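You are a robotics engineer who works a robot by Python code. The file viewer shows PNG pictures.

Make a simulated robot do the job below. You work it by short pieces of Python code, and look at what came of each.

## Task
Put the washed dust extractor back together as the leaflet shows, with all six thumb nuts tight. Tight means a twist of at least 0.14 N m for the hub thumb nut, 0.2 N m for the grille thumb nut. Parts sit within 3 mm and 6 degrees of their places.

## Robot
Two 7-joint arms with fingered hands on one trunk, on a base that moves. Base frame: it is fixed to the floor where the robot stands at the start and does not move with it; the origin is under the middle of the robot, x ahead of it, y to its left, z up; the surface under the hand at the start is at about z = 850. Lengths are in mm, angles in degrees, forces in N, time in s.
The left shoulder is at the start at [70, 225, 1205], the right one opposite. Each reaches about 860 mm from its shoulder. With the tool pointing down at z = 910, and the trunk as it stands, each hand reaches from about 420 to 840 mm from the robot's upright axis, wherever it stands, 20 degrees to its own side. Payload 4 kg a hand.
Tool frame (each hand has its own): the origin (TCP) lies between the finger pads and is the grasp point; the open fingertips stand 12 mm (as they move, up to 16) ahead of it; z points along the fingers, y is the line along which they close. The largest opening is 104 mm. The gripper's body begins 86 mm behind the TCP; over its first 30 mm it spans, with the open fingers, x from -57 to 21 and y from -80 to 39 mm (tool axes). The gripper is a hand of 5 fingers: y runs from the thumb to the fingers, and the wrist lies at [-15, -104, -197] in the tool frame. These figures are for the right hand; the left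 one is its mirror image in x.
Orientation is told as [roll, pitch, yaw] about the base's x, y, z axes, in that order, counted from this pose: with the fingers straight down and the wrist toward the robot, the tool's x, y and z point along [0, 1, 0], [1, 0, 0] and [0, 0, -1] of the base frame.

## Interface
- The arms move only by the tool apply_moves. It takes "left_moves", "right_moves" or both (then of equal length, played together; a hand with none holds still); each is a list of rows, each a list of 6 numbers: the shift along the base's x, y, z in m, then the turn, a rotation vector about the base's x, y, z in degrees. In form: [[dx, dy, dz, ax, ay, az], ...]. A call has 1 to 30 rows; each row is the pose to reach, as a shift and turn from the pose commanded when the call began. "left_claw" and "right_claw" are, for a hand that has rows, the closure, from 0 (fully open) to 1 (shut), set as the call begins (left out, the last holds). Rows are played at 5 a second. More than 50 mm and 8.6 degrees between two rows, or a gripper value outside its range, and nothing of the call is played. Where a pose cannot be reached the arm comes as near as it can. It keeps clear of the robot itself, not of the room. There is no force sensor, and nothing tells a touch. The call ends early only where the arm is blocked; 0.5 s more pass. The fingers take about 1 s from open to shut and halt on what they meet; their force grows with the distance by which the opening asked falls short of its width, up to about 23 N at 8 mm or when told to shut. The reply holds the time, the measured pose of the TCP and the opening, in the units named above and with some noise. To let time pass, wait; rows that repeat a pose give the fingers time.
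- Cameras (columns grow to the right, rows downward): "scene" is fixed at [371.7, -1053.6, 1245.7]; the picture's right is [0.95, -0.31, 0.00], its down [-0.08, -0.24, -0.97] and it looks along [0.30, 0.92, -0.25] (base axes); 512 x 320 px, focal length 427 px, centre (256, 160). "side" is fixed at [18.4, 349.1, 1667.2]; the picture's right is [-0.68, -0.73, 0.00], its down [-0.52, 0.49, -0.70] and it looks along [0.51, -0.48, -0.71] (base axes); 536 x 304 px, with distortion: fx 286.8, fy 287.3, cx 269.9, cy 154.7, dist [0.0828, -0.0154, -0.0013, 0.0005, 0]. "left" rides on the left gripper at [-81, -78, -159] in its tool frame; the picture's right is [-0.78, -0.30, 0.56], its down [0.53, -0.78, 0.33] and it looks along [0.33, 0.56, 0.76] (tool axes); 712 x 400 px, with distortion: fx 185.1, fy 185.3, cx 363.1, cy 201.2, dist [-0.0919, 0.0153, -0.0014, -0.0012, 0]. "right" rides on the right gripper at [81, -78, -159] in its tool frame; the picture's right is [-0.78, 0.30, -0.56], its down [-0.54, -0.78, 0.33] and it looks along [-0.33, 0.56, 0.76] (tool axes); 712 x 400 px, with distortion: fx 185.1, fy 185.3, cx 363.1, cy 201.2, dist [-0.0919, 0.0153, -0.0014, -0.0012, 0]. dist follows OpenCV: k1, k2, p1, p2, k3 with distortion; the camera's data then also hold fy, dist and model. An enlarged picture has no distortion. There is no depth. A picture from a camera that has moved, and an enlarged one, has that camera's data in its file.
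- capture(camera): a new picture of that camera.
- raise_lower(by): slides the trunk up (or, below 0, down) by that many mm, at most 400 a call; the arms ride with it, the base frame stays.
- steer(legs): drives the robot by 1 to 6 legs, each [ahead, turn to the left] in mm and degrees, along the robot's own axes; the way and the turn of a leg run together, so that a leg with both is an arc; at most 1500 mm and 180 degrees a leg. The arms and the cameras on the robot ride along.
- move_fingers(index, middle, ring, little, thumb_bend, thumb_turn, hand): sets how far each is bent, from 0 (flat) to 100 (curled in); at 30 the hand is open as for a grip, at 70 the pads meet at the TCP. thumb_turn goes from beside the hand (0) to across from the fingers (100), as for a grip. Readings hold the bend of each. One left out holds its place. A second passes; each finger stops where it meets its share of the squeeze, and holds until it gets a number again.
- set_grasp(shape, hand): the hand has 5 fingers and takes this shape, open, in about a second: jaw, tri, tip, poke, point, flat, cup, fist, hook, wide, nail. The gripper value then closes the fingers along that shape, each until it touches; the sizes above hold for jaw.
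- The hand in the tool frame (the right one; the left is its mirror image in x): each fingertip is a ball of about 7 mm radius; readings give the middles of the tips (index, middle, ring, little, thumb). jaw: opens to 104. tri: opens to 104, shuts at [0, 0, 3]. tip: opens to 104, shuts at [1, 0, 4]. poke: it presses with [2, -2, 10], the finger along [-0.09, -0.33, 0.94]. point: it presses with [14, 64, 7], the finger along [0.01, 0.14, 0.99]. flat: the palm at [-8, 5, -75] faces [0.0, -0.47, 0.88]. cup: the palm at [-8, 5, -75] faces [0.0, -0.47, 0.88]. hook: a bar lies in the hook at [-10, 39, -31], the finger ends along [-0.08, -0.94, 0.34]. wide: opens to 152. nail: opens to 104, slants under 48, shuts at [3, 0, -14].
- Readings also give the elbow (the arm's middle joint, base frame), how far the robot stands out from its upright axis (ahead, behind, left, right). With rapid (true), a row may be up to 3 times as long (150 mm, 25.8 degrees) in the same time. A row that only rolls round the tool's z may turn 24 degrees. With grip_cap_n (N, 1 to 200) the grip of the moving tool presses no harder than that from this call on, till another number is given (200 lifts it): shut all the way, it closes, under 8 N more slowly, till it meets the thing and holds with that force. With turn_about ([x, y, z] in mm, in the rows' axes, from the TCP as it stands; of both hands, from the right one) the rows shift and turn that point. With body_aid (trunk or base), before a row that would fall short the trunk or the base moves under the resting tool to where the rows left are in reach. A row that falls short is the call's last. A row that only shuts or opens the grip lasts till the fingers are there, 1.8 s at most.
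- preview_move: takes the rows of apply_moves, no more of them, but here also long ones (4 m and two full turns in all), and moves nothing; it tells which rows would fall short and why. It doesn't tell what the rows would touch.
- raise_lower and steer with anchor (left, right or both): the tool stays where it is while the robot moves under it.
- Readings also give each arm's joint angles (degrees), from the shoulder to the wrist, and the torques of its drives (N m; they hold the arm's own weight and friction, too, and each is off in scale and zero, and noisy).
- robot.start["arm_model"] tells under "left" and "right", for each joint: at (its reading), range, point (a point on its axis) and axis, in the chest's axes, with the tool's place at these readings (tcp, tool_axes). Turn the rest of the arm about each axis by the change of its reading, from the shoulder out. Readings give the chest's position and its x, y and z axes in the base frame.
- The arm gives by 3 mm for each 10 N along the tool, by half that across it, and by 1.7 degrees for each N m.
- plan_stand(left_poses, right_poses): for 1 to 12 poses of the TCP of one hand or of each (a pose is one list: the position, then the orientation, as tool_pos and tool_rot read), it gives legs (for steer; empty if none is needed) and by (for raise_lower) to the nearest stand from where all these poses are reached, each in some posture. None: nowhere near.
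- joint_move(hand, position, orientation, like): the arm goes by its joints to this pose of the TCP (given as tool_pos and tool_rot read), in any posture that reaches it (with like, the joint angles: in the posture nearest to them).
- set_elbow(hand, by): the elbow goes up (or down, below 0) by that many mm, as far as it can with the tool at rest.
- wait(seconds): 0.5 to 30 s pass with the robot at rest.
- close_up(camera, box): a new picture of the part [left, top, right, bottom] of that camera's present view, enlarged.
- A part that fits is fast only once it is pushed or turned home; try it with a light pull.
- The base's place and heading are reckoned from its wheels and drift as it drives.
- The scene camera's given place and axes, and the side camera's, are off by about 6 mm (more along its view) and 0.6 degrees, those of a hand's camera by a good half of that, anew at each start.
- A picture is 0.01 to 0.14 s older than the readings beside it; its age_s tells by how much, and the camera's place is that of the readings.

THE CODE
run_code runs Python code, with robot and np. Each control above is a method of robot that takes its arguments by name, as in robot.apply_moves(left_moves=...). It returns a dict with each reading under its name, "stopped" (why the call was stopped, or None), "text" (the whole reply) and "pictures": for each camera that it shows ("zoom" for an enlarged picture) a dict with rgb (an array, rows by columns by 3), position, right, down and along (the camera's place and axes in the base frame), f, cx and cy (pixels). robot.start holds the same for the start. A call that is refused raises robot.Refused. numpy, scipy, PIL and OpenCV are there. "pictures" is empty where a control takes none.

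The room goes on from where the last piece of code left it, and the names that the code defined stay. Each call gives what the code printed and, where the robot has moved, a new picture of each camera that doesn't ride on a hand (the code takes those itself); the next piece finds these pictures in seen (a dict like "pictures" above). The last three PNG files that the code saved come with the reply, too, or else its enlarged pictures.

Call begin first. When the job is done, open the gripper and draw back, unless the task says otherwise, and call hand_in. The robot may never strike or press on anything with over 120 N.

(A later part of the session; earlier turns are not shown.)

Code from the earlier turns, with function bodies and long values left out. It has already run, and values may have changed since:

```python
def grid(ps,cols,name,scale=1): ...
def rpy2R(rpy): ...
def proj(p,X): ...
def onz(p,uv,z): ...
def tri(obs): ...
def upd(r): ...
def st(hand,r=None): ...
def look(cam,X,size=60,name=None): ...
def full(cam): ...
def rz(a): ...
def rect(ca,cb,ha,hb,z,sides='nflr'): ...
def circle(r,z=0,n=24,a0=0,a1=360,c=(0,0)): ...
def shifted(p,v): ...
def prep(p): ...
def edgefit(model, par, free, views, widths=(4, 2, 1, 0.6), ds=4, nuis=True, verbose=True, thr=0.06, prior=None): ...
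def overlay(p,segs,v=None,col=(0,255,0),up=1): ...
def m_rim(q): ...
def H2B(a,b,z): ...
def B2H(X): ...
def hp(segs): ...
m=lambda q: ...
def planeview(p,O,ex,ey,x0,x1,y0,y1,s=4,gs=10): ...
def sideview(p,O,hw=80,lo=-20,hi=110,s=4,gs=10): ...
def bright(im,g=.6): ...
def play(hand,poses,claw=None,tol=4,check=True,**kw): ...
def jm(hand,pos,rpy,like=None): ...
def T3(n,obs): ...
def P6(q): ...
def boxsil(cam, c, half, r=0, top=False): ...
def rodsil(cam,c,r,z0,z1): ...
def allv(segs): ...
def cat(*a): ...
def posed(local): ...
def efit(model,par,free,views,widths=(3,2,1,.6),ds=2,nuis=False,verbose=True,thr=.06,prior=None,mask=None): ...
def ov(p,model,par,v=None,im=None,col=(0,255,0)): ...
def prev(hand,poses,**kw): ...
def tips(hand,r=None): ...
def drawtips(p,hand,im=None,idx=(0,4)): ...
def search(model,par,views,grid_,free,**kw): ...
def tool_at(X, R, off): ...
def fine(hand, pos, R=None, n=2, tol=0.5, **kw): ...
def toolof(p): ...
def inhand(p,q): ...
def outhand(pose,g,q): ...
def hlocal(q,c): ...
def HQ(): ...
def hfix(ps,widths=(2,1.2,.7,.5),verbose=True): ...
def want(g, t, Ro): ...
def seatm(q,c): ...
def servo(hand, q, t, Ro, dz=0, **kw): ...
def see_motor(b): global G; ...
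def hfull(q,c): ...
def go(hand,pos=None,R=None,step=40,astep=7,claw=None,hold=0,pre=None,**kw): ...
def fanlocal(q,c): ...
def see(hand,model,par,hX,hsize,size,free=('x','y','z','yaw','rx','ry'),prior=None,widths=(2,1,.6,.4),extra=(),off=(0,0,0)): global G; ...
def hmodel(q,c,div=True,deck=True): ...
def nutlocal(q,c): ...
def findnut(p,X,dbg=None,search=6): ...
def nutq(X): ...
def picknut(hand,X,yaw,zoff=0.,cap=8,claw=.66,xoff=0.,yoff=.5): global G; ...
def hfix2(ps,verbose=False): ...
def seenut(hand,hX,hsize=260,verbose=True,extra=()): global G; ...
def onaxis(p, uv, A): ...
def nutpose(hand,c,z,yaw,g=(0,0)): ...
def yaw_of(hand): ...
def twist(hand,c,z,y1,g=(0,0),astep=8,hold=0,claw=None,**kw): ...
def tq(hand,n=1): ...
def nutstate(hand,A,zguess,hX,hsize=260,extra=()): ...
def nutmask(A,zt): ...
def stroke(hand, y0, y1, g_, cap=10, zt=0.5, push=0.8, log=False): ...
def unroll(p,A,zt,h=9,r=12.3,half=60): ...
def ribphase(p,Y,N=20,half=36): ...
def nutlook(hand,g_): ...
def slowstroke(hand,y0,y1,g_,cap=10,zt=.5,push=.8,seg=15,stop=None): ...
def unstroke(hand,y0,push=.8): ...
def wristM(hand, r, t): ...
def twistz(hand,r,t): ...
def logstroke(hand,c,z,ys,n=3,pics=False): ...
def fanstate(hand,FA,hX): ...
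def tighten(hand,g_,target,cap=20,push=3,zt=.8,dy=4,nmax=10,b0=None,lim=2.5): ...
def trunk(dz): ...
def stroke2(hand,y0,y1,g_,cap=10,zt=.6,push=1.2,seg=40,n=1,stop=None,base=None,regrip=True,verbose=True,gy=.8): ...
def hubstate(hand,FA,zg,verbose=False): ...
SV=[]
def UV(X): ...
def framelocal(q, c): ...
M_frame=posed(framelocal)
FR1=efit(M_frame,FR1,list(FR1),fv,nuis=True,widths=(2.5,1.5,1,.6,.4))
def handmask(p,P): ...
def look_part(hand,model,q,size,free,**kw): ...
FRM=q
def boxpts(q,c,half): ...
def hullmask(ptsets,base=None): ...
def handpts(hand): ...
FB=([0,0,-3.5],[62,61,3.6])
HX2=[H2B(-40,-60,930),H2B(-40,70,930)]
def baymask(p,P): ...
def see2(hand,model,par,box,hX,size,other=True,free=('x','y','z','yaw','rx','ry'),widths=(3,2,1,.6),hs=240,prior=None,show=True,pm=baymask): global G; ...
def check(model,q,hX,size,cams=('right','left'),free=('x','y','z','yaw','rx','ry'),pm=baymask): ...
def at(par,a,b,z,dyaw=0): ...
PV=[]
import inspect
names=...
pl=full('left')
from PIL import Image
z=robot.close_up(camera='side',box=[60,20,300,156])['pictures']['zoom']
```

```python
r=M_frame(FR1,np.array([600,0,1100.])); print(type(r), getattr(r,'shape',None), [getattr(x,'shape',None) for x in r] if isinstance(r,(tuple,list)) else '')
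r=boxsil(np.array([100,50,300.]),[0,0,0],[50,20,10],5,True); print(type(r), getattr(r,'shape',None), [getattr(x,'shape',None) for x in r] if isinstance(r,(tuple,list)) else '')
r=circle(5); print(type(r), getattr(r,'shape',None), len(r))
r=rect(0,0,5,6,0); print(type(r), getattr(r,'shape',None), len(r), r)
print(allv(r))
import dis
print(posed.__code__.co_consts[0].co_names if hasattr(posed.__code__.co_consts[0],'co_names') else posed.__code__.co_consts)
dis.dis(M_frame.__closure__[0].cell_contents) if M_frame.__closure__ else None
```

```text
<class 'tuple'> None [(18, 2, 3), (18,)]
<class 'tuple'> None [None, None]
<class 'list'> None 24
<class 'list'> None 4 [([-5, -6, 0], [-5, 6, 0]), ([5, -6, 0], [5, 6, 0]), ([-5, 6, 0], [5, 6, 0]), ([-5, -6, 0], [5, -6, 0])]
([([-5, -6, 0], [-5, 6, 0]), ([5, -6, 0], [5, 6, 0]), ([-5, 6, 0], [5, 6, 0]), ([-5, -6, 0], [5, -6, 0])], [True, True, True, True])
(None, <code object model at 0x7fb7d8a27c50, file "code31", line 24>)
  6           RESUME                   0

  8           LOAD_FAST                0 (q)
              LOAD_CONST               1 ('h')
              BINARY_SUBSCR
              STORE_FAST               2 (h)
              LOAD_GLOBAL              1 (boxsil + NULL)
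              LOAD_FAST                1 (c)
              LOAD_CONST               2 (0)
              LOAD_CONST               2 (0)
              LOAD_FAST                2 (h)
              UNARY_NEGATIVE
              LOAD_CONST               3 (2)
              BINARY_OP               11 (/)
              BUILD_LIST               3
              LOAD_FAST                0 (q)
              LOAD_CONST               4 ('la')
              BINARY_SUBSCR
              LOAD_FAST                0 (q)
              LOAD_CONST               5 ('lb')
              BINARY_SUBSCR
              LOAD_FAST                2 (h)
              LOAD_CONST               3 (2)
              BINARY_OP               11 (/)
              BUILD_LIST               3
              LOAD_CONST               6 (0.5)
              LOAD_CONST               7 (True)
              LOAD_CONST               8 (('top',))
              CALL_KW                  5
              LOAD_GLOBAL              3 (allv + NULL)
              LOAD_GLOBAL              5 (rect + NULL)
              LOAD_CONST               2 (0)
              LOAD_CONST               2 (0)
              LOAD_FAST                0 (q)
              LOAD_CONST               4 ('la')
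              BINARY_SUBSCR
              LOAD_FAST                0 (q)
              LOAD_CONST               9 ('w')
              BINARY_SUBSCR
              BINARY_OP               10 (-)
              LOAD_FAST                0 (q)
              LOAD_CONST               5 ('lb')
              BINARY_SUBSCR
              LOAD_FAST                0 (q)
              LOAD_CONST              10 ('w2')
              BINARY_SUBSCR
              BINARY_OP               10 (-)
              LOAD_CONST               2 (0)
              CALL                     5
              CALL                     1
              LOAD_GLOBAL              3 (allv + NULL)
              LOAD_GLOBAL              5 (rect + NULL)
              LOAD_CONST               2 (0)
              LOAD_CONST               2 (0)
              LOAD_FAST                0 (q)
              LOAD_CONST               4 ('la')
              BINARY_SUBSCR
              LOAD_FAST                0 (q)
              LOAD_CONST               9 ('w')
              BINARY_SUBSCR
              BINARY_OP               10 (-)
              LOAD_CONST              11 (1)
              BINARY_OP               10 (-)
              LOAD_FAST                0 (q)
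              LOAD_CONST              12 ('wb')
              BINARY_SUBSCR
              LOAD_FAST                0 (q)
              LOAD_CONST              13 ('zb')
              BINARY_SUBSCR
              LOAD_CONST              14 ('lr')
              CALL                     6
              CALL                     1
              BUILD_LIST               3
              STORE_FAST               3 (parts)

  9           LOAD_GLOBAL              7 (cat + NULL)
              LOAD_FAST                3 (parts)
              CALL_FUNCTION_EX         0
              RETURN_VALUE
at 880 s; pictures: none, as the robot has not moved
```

```python
def _pad(q,c):
    return boxsil(c,[0,0,-q['h']/2],[q['la'],q['lb'],q['h']/2],q['r'],top=False)
M_pad=posed(_pad)
vs=[v['pk'] for v in PV]
q0=dict(x=651,y=226,z=894,yaw=12.7,la=21.5,lb=110,h=16,r=6)
q=efit(M_pad,q0,['x','y','z','yaw','la','lb'],vs[:3],widths=(6,4,3,2,1))
q=efit(M_pad,q,['x','y','z','yaw','la','lb','h','r'],vs[:3],widths=(2,1,.6),nuis=True)
print({k:(round(float(v),2) if np.isscalar(v) else '') for k,v in q.items()})
PAD=q
grid([ov(p,M_pad,q) for p in vs],2,'a.png',1)
```

```text
{'x': 650.2, 'y': 226.98, 'z': 903.15, 'yaw': 12.3, 'la': 21.65, 'lb': 108.44} n 269 med 0.276 inl 0.38
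{'x': 650.09, 'y': 226.85, 'z': 904.85, 'yaw': 12.34, 'la': 22.27, 'lb': 108.87, 'h': 16.99, 'r': 9.69} n 251 med 0.048 inl 0.79
{'x': 650.09, 'y': 226.85, 'z': 904.85, 'yaw': 12.34, 'la': 22.27, 'lb': 108.87, 'h': 16.99, 'r': 9.69, 'V': '', 'inl': 0.79, 'n': 251.0}
at 880 s; pictures: a.png
```

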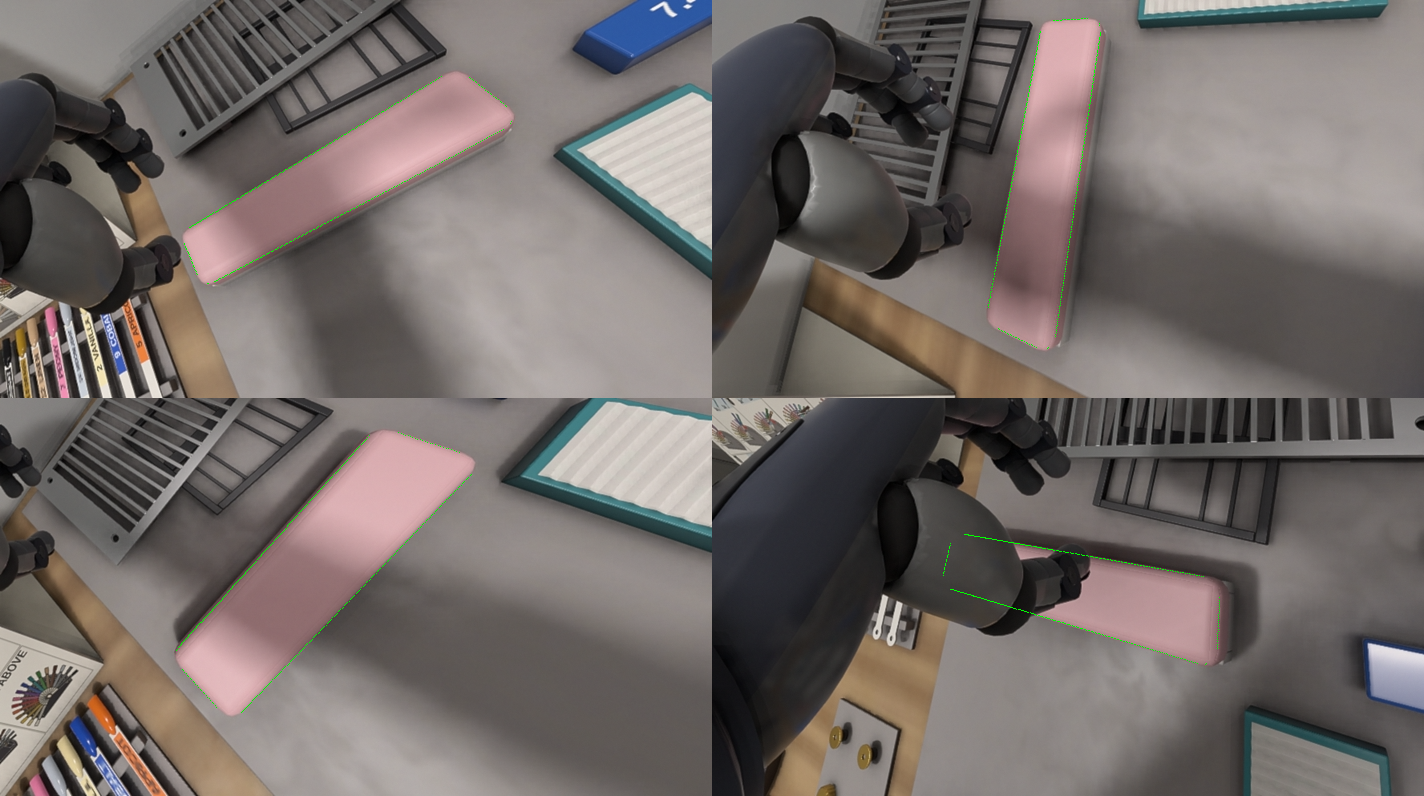

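```python
print([list(s.keys()) for s in SV])
p1=look('scene',[650,150,880],160); p2=look('side',[650,226,880],260)
ims=[p for p in [p1,p2] if p is not None]
grid(ims,2,'a.png',1.3)
grid([s[k] for s in SV for k in s if s[k] is not None and isinstance(s[k],dict) and 'rgb' in s[k]][:6],2,'b.png',1)
```

```text
[['fr1', 'fr2', 'gr', 'fi4', 'pk', 'full'], ['fr1', 'fr2', 'gr', 'fi4', 'pk', 'full'], ['fr1', 'fr2', 'gr', 'fi4', 'pk', 'full'], ['fr1', 'fr2', 'gr', 'fi4', 'pk', 'full']]
at 880 s; pictures: a.png, b.png
```

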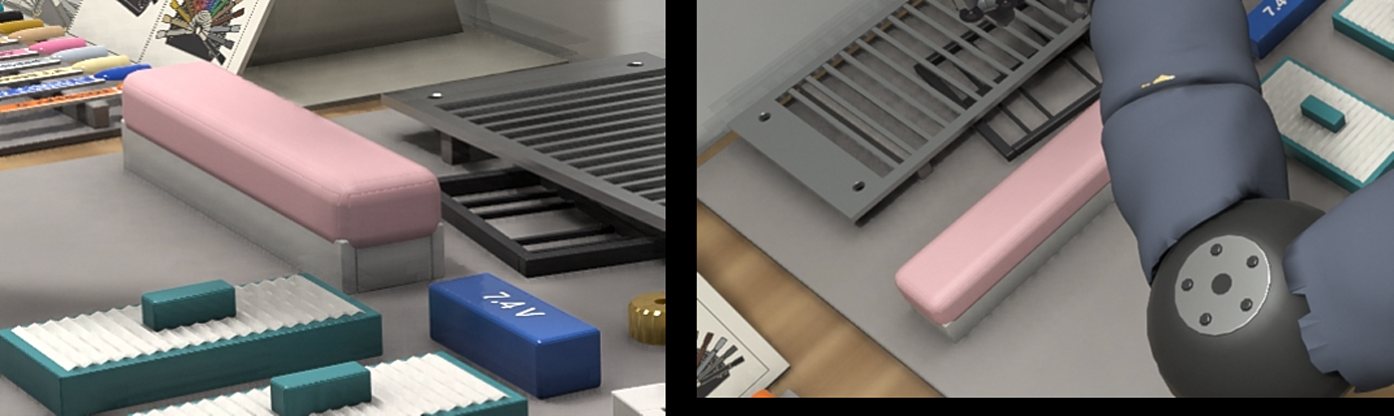

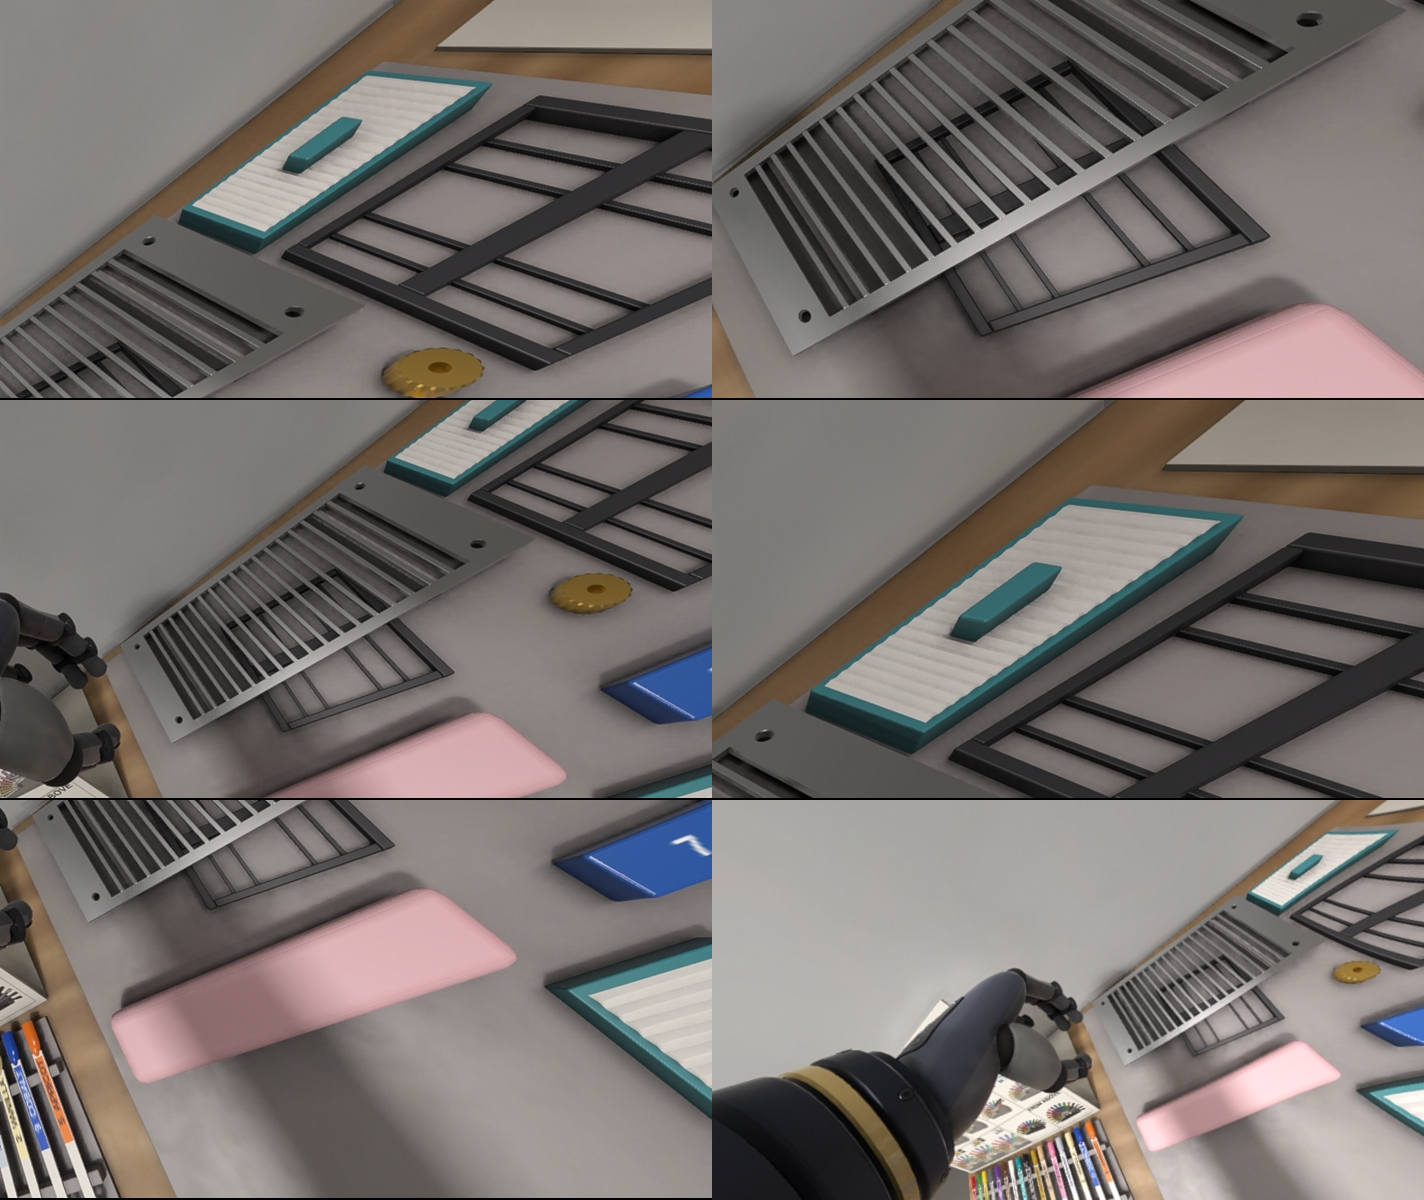

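```python
def XY(u,v): return np.array([.9744*u-.225*v,.225*u+.9744*v])
print(UV([PAD['x'],PAD['y'],0]))
go('left',[PAD['x'],PAD['y'],960],[0,0,PAD['yaw']],claw=0.3,hold=2,grip_cap_n=12)
st('left'); print(np.round(tips('left'),1))
p=look('left',[PAD['x'],PAD['y'],890],260)
q=efit(M_pad,PAD,['x','y','yaw'],[p],widths=(3,2,1,.6),mask=handmask)
grid([ov(p,M_pad,q),look('scene',[650,200,900],220)],2,'a.png',1)
```

```text
[684.49435789  74.77393129   0.        ]
left t=881.5 pos [648.9 229.2 962.3] rpy [-0.1  0.  12.1] err [-1.2  2.3  2.3] [-0.1 -0.  -0.2] open 70.6 stopped None
[[ 693.   229.4  958.3]
 [ 691.2  245.9  958.5]
 [ 637.4  252.5 1017.1]
 [ 633.6  264.9 1023.8]
 [ 605.7  220.9  959.7]]
{'x': 649.08, 'y': 227.17, 'yaw': 12.63} n 63 med 0.094 inl 0.7
at 882 s; pictures: scene, side, a.png
```

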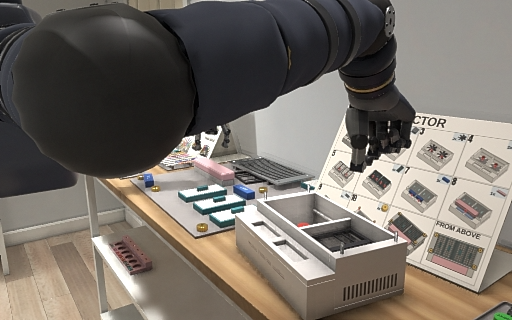

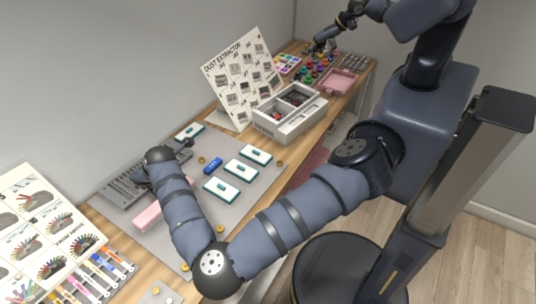

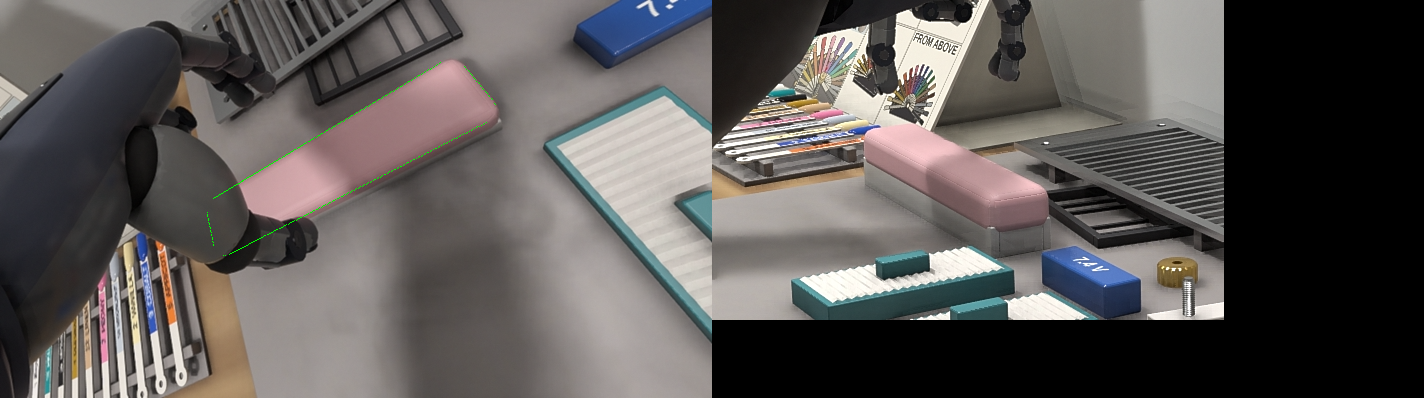

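```python
c=np.array([649.8,226.9])
go('left',[*c,915],[0,0,12.4]); go('left',[*c,886],[0,0,12.4],step=12,hold=1); st('left')
go('left',[*c,886],[0,0,12.4],claw=1.0,hold=4,grip_cap_n=12); st('left')
go('left',[*c,906],[0,0,12.4],step=8,hold=1); st('left')
p=look('left',[*c,905],260)
grid([p,look('scene',[650,200,900],200)],2,'a.png',1)
```

```text
left t=883.4 pos [649.  226.8 887.3] rpy [-0.2  0.1 12.2] err [-0.8 -0.1  1.3] [-0.2  0.1 -0.2] open 70.7 stopped None
left t=886.1 pos [648.9 226.5 887.5] rpy [-0.2  0.1 12.1] err [-0.9 -0.4  1.5] [-0.2  0.1 -0.3] open 41.3 stopped None
left t=887.2 pos [648.6 227.6 907.6] rpy [-0.2  0.1 12.2] err [-1.2  0.7  1.6] [-0.2  0.1 -0.2] open 40.5 stopped None
at 887 s; pictures: scene, side, a.png
```

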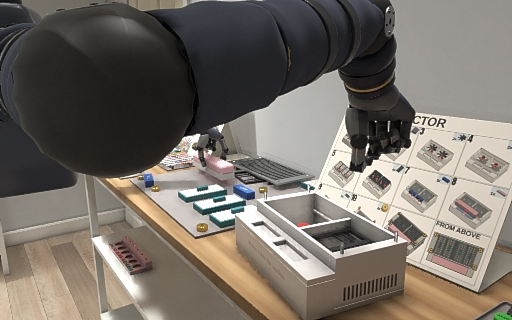

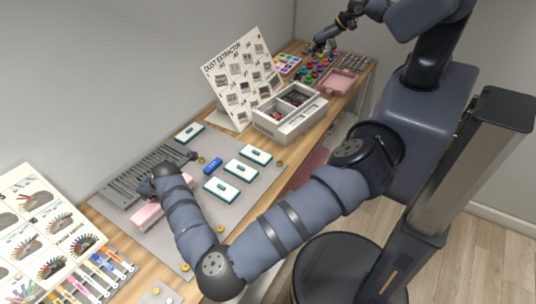

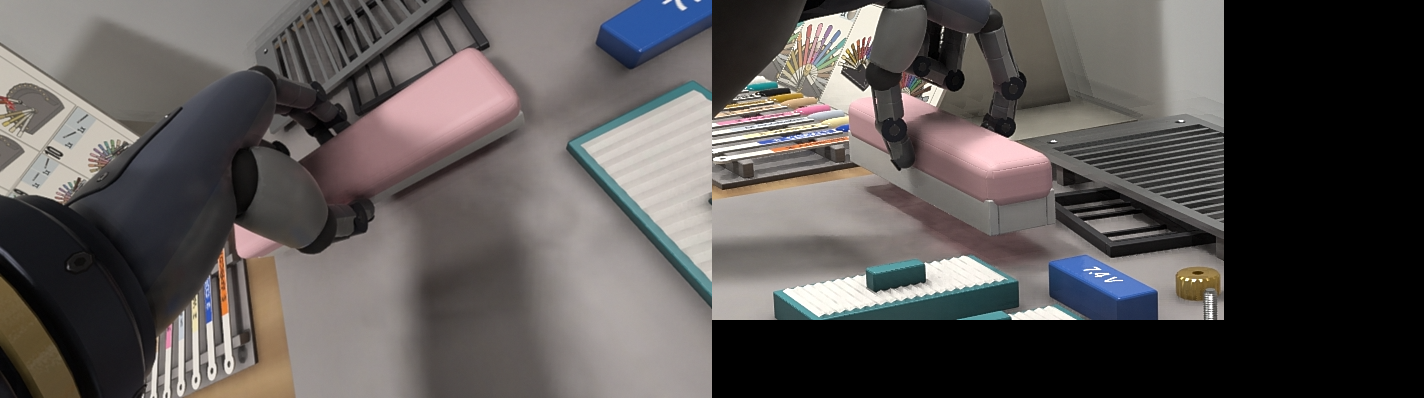

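```python
print(UV(onz(p,(568,146),873)), UV(onz(p,(690,84),873)))
t=XY(560,80)
print(prev('left',[([*t,925],[0,0,12.4]),([*t,886],[0,0,12.4])]))
go('left',[*c,925],[0,0,12.4],step=15)
go('left',[*t,925],[0,0,12.4],step=20,hold=1); st('left')
p=look('left',[*t,880],330)
grid([p,look('side',[*t,880],300)],2,'a.png',1)
```

```text
[640.17956498 -42.36330791 873.        ] [ 641.32999683 -100.67251162  873.        ]
Traceback (most recent call last):
  File "code118", line 3, in <module>
    print(prev('left',[([*t,925],[0,0,12.4]),([*t,886],[0,0,12.4])]))
          ~~~~^^^^^^^^^^^^^^^^^^^^^^^^^^^^^^^^^^^^^^^^^^^^^^^^^^^^^^
  File "code31", line 85, in prev
    r=robot.preview_move(**{hand+'_moves':[[float(x) for x in row] for row in rows_for(hand,poses)]},**kw); print(hand,r['text'][:500]); return r
                                                                              ~~~~~~~~^^^^^^^^^^^^
  File "code8", line 16, in rows_for
    return [[*((p-p0)/1000),*Rot.from_matrix(R@Rc.T).as_rotvec(degrees=True)] for p,R in poses]
                             ~~~~~~~~~~~~~~~^^^^^^^^
ValueError: Expected `matrix` to have shape (3, 3) or (N, 3, 3), got (3,)
at 887 s; pictures: none, as the robot has not moved
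```

```python
t=XY(560,82)
Rr=rpy2R([0,0,12.4])
prev('left',[(np.array([*t,925.]),Rr),(np.array([*t,886.]),Rr)])
go('left',[*c,925],[0,0,12.4],step=15)
go('left',[*t,925],[0,0,12.4],step=20,hold=1); st('left')
p=look('left',[*t,880],330)
grid([p,look('side',[*t,880],300)],2,'a.png',1)
```

```text
left every row is in reach
left fingertips at the last pose, as now bent (base frame): [[555.0, 204.0, 884.0], [552.0, 220.0, 884.0], [518.0, 229.0, 953.0], [514.0, 241.0, 958.0], [499.0, 200.0, 885.0]]
left t=890.0 pos [526.4 206.2 925.9] rpy [-0.2  0.1 12.1] err [-0.8  0.3  0.9] [-0.2  0.1 -0.3] open 40.3 stopped None
at 890 s; pictures: scene, side, a.png
```

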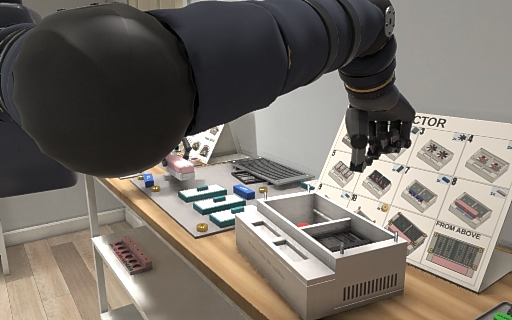

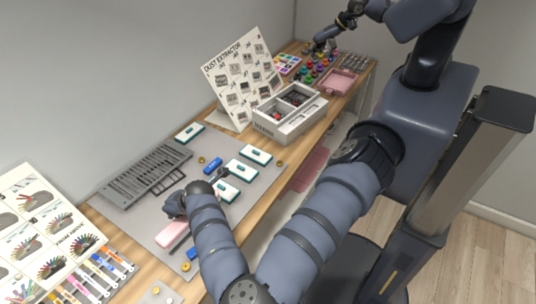

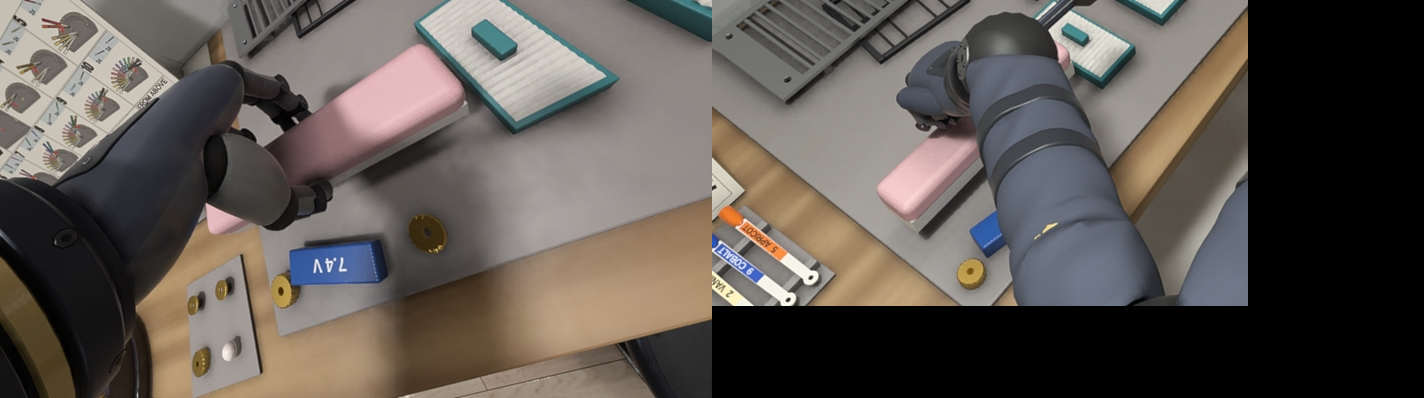

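```python
go('left',[*t,895],[0,0,12.4],step=12); go('left',[*t,885.5],[0,0,12.4],step=4,hold=1); st('left')
go('left',[*t,885.5],[0,0,12.4],claw=0.46,hold=4); st('left')
go('left',[*t,925],[0,0,12.4],step=12); go('left',[*t,975],[0,0,12.4]); st('left')
p=look('left',[*t,880],330)
q=dict(PAD); q.update(x=t[0],y=t[1]); q=efit(M_pad,q,['x','y','yaw'],[p],widths=(4,3,2,1,.6),mask=handmask); PAD2=q
go('left',[*XY(680,20),990],[0,0,12.4]); 
p2=look('left',[780,185,865],220)
grid([ov(p,M_pad,q),p2],2,'a.png',1)
```

```text
left t=891.8 pos [527.3 205.4 887.8] rpy [-0.2  0.  12.1] err [ 0.1 -0.5  2.3] [-0.2 -0.  -0.3] open 40.1 stopped None
left t=893.8 pos [527.7 206.8 887.7] rpy [-0.2  0.1 12.2] err [0.5 0.9 2.2] [-0.2  0.1 -0.2] open 56.2 stopped None
left t=896.0 pos [527.7 206.5 977.9] rpy [-0.1  0.1 12.2] err [0.5 0.6 2.9] [-0.1  0.1 -0.2] open 56.2 stopped None
{'x': 526.04, 'y': 205.92, 'yaw': 12.48} n 63 med 0.007 inl 0.57
at 897 s; pictures: scene, side, a.png
```

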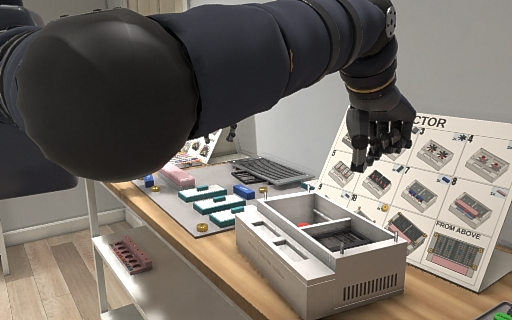

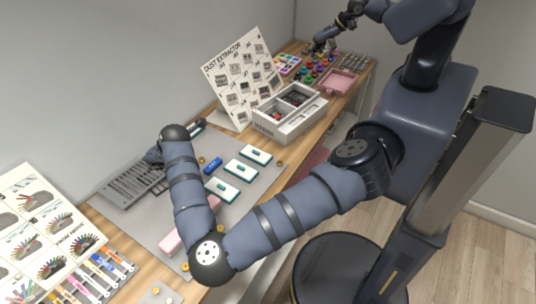

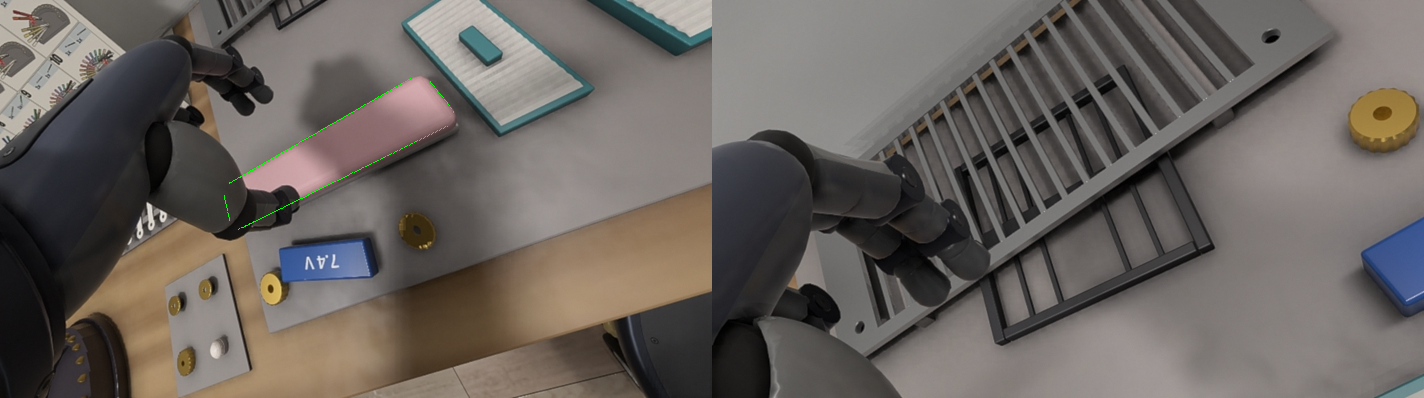

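```python
gv=[v['gr'] for v in PV]
hl=[tri([(gv[0],a),(gv[2],b),(gv[3],c_)]) for a,b,c_ in [((481,145),(434,499-398),(1225-712,638-398)),((388,103),(317,484-398),(1209-712,510-398)),((179,281),(166,687-398),(922-712,571-398))]]
print(hl)
```

```text
[(array([807.97874088,  55.60599821, 878.72926928]), array([0.25, 0.57, 0.71])), (array([908.96332567,  79.93586197, 879.54444951]), array([1.13, 0.11, 1.17])), (array([846.56507942, 347.59586866, 878.01058753]), array([1.01, 1.  , 1.73]))]
at 897 s; pictures: none, as the robot has not moved
```

```python
def _gr(q,c):
    parts=[allv(rect(0,0,q['la'],q['lb'],0))]
    for sa in (-1,1):
        for sb in (-1,1): parts.append(allv(circle(q['rh'],0,12,c=(sa*q['ha'],sb*q['hb']))))
    return cat(*parts)
M_gr=posed(_gr)
h0,h1,h2=[h[0] for h in hl]
cc=(h0+h2)/2; yaw=np.degrees(np.arctan2(*(h1-h0)[[1,0]]))
q=dict(x=cc[0],y=cc[1],z=879,yaw=yaw,la=69,lb=147,ha=52.25,hb=137.6,rh=3.8)
q=efit(M_gr,q,['x','y','z','yaw','la','lb'],gv,widths=(4,3,2,1),mask=None)
q=efit(M_gr,q,['x','y','z','yaw','la','lb','rh','ha','hb'],gv,widths=(1.5,1,.6),nuis=True)
GR=q; print(UV([q['x'],q['y'],0]))
grid([ov(p,M_gr,q) for p in gv],2,'a.png',1)
A=onz(p2,(1212-712,244),865.3); B=onz(p2,(1003-712,337),865.3); print(A,B,np.linalg.norm(A-B),np.degrees(np.arctan2(*(B-A)[[1,0]])))
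```

```text
{'x': 826.86, 'y': 201.34, 'z': 878.08, 'yaw': 13.19, 'la': 69.41, 'lb': 148.63} n 446 med 0.513 inl 0.23
{'x': 826.17, 'y': 201.01, 'z': 879.3, 'yaw': 13.26, 'la': 69.03, 'lb': 149.62, 'rh': 3.27, 'ha': 51.95, 'hb': 136.49} n 453 med 0.216 inl 0.44
[850.24519889   9.97435038   0.        ]
[723.64231694 113.79532867 865.3       ] [713.5513437  231.81422301 865.3       ] 118.44951313489605 94.88707654187057
at 897 s; pictures: a.png
```

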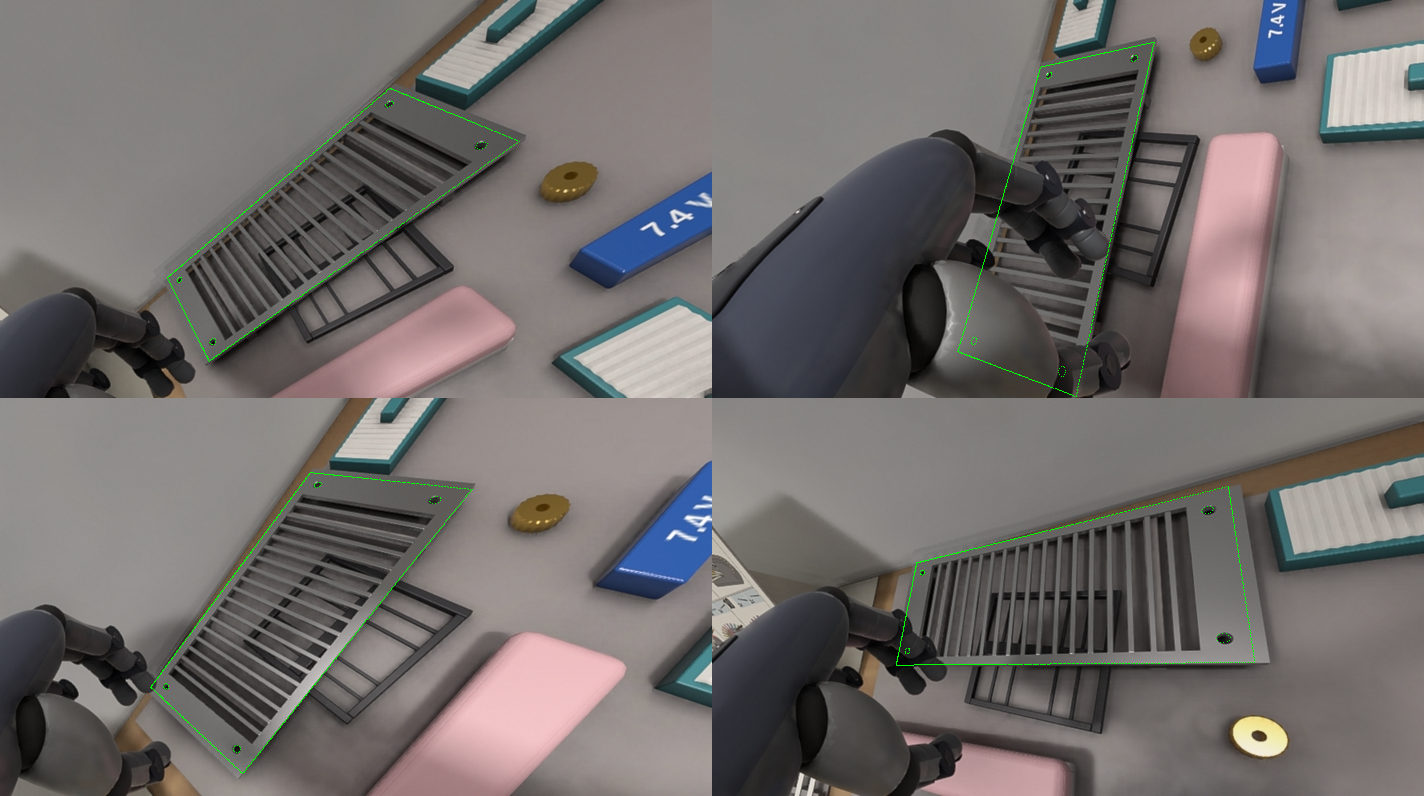

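```python
print('supports',UV(onz(p2,(925-712,320),862)),UV(onz(p2,(1226-712,121),862)))
upd(robot.set_grasp(shape='nail',hand='left'))
e=(B-A)/np.linalg.norm(B-A); nrm=np.array([e[1],-e[0],0])
M=(A+B)/2+nrm*3.2; print(M,UV(M))
go('left',[M[0],M[1],905],[0,0,4.9],claw=0.8,hold=3,grip_cap_n=6); st('left'); print(np.round(tips('left'),1))
p=look('left',M,150)
ps=look('scene',[M[0],M[1],900],130)
grid([drawtips(p,'left'),ps],2,'a.png',1.2)
```

```text
supports [786.59759062 111.17817848 862.        ] [784.4678411  -90.37661077 862.        ]
[721.78519684 173.07739084 865.3       ] [742.24990874   6.24494035 865.3       ]
left t=899.8 pos [721.4 171.3 905.9] rpy [0.  0.  4.7] err [-0.4 -1.8  0.9] [ 0.   0.  -0.2] open 25.8 stopped None
[[739.  169.4 920. ]
 [715.8 180.2 953.6]
 [712.5 195.7 962.1]
 [710.2 207.3 968.1]
 [700.1 167.2 920.7]]
at 900 s; pictures: scene, side, a.png
```

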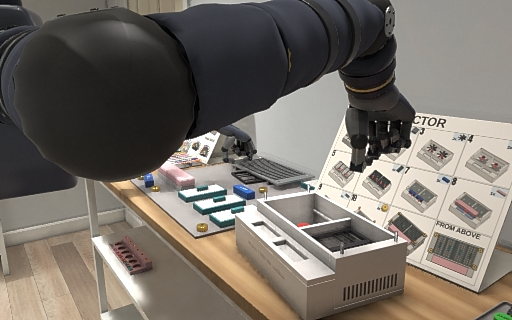

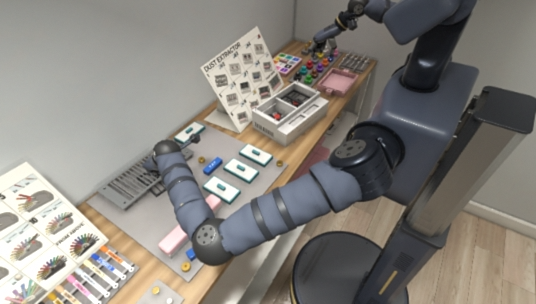

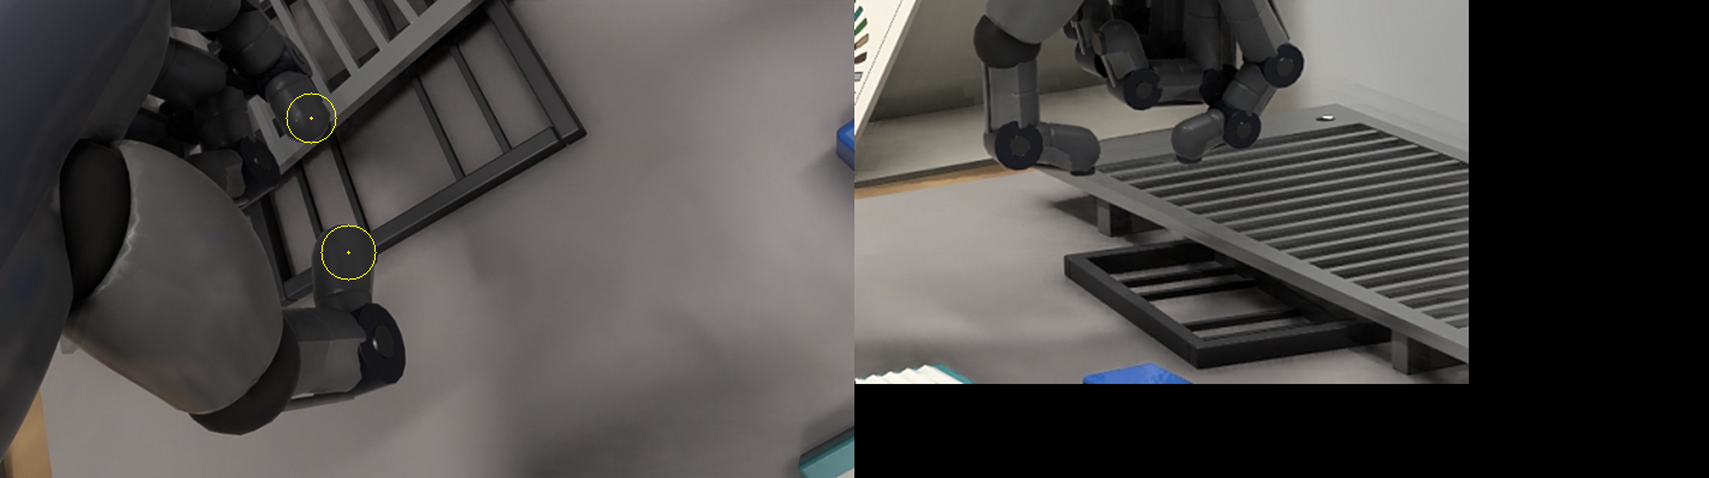

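```python
go('left',[M[0],M[1],930],[0,0,4.9])
upd(robot.set_grasp(shape='poke',hand='left'))
P0=M+nrm*16
go('left',[P0[0],P0[1],895],[0,0,4.9],hold=2); st('left'); print(np.round(tips('left'),1))
p=look('left',M,150)
ps=look('scene',[M[0],M[1],890],130)
im=drawtips(p,'left',idx=(0,))
import cv2
tp=tips('left')[0]; 
u_=proj(p,np.array([tp[0],tp[1],865.3])); im=np.ascontiguousarray(np.array(im)); cv2.circle(im,tuple(int(round(x)) for x in np.ravel(u_)[:2]),3,(255,0,0),-1)
grid([im,ps],2,'a.png',1.2)
```

```text
left t=903.1 pos [735.8 174.1 896.2] rpy [0.  0.  4.7] err [-1.9 -0.3  1.2] [ 0.   0.  -0.2] open 0.0 stopped None
[[736.1 172.3 892.8]
 [731.2 182.9 942.8]
 [726.6 198.4 951.7]
 [724.2 210.3 957.2]
 [732.9 166.9 936.6]]
at 903 s; pictures: scene, side, a.png
```

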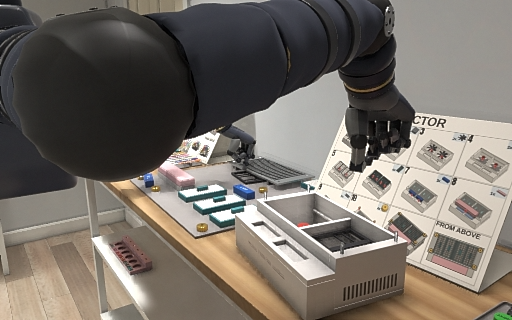

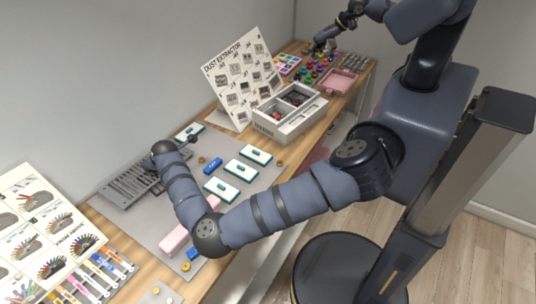

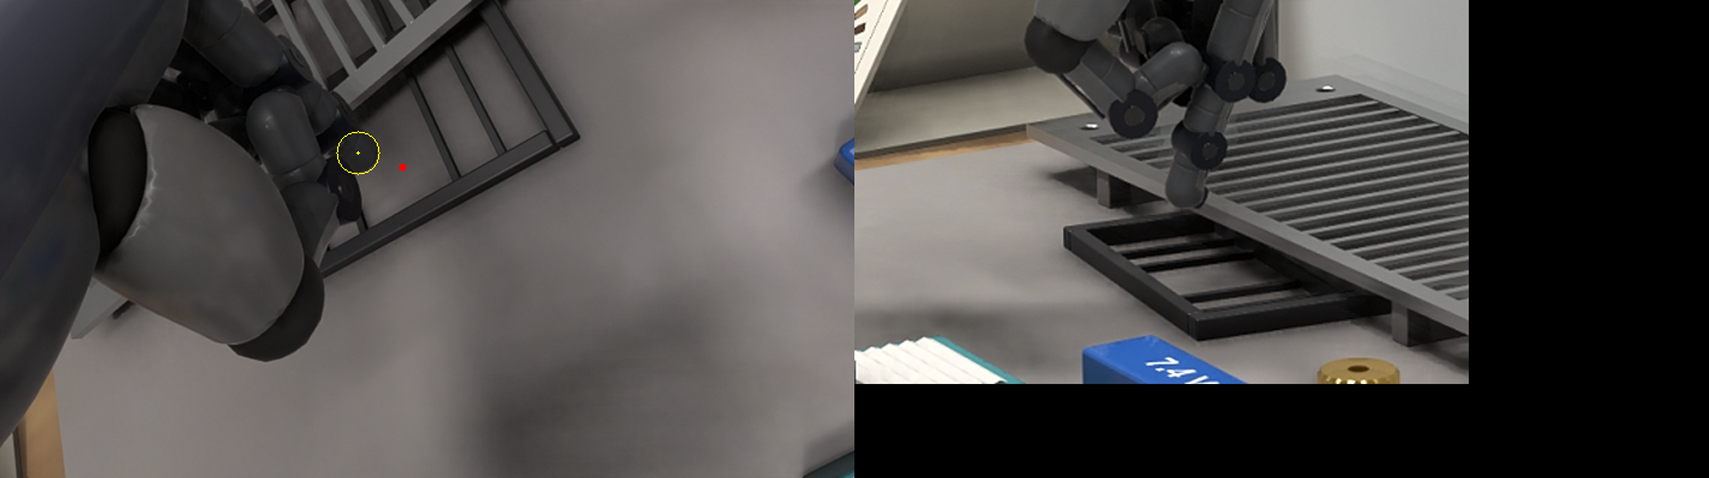

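```python
go('left',[P0[0],P0[1],875],[0,0,4.9],step=8); go('left',[P0[0],P0[1],868.6],[0,0,4.9],step=3,hold=1); st('left'); print(np.round(tips('left')[0],1))
P1=P0-nrm*30
go('left',[P1[0],P1[1],868.6],[0,0,4.9],step=5,hold=1); st('left'); print(np.round(tips('left')[0],1))
p=look('left',M,220)
ps=look('scene',[M[0],M[1],880],170)
grid([p,ps],2,'a.png',1.2)
```

```text
left t=905.1 pos [735.7 174.5 870.3] rpy [0.  0.  4.8] err [-2.   0.1  1.7] [ 0.   0.  -0.1] open 0.0 stopped None
[736.  172.7 866.9]
left t=906.6 pos [708.3 172.  870. ] rpy [0.  0.  4.8] err [0.5 0.1 1.4] [ 0.   0.  -0.1] open 0.0 stopped None
[708.6 170.2 866.6]
at 907 s; pictures: scene, side, a.png
```

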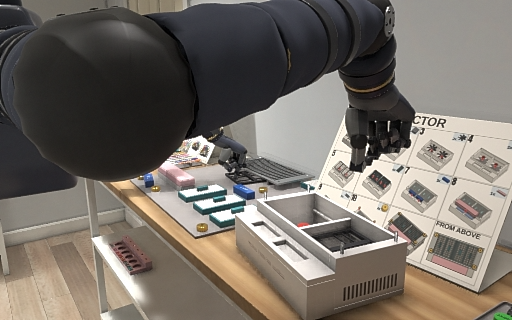

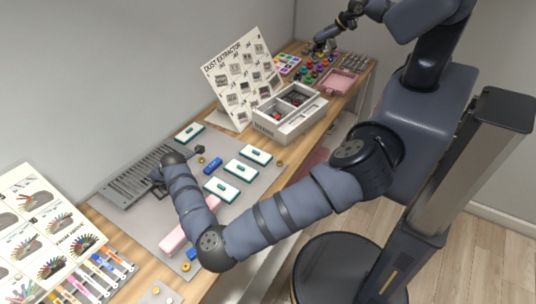

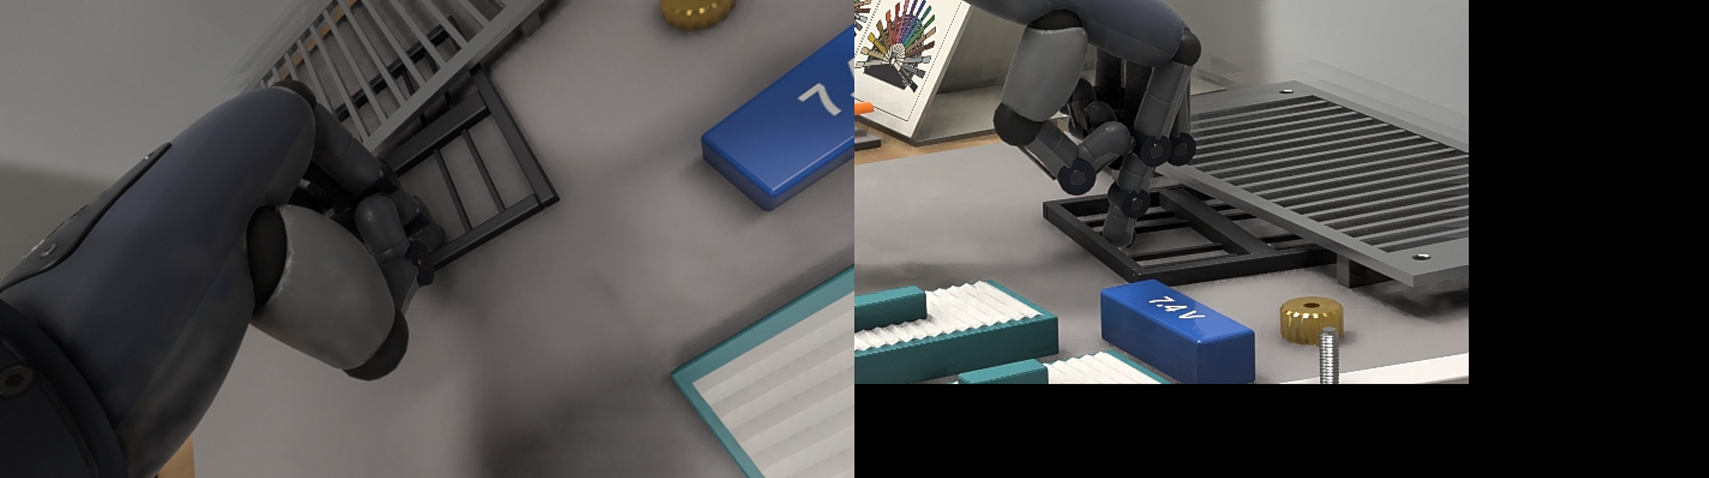

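```python
P2=P1-nrm*53
go('left',[P2[0],P2[1],868.6],[0,0,4.9],step=7,hold=1); st('left')
P3=P2+nrm*4
go('left',[P3[0],P3[1],869],[0,0,4.9]); go('left',[P3[0],P3[1],900],[0,0,4.9],step=10); go('left',[P3[0]+10,P3[1]+50,965],[0,0,4.9])
upd(robot.set_grasp(shape='nail',hand='left'))
go('left',[P3[0]+10,P3[1]+50,965],[0,0,4.9],claw=0.8,hold=3,grip_cap_n=6)
C0=(A+B)/2+nrm*(61-76)
F2=dict(FR1); F2.update(x=C0[0],y=C0[1],z=865.3,yaw=94.9); F2.pop('V',None)
pa=look('left',C0,220)
def grmask(p,P):
    import numpy as np
    o=np.array(p['position']); P=np.asarray(P)
    s=(879-o[2])/(P[:,2]-o[2]); Q=o+(P-o)*s[:,None]
    u=.9744*Q[:,0]+.225*Q[:,1]
    return (u<778)&handmask(p,P)
print(handmask(pa,np.array([C0,C0+[0,-50,0]])))
q=efit(M_frame,F2,['x','y','yaw'],[pa],widths=(6,4,3,2,1,.6),mask=grmask); F2=q
grid([ov(pa,M_frame,q),look('scene',C0,200)],2,'a.png',1.2); print(UV([q['x'],q['y'],0]))
```

```text
left t=908.8 pos [654.  168.5 870.5] rpy [0.  0.  4.7] err [-1.   1.1  1.9] [ 0.   0.  -0.2] open 0.0 stopped None
[ True  True]
{'x': 703.9, 'y': 172.55, 'yaw': 92.29} n 322 med 0.151 inl 0.66
[724.7033783    9.76011556   0.        ]
at 915 s; pictures: scene, side, a.png
```

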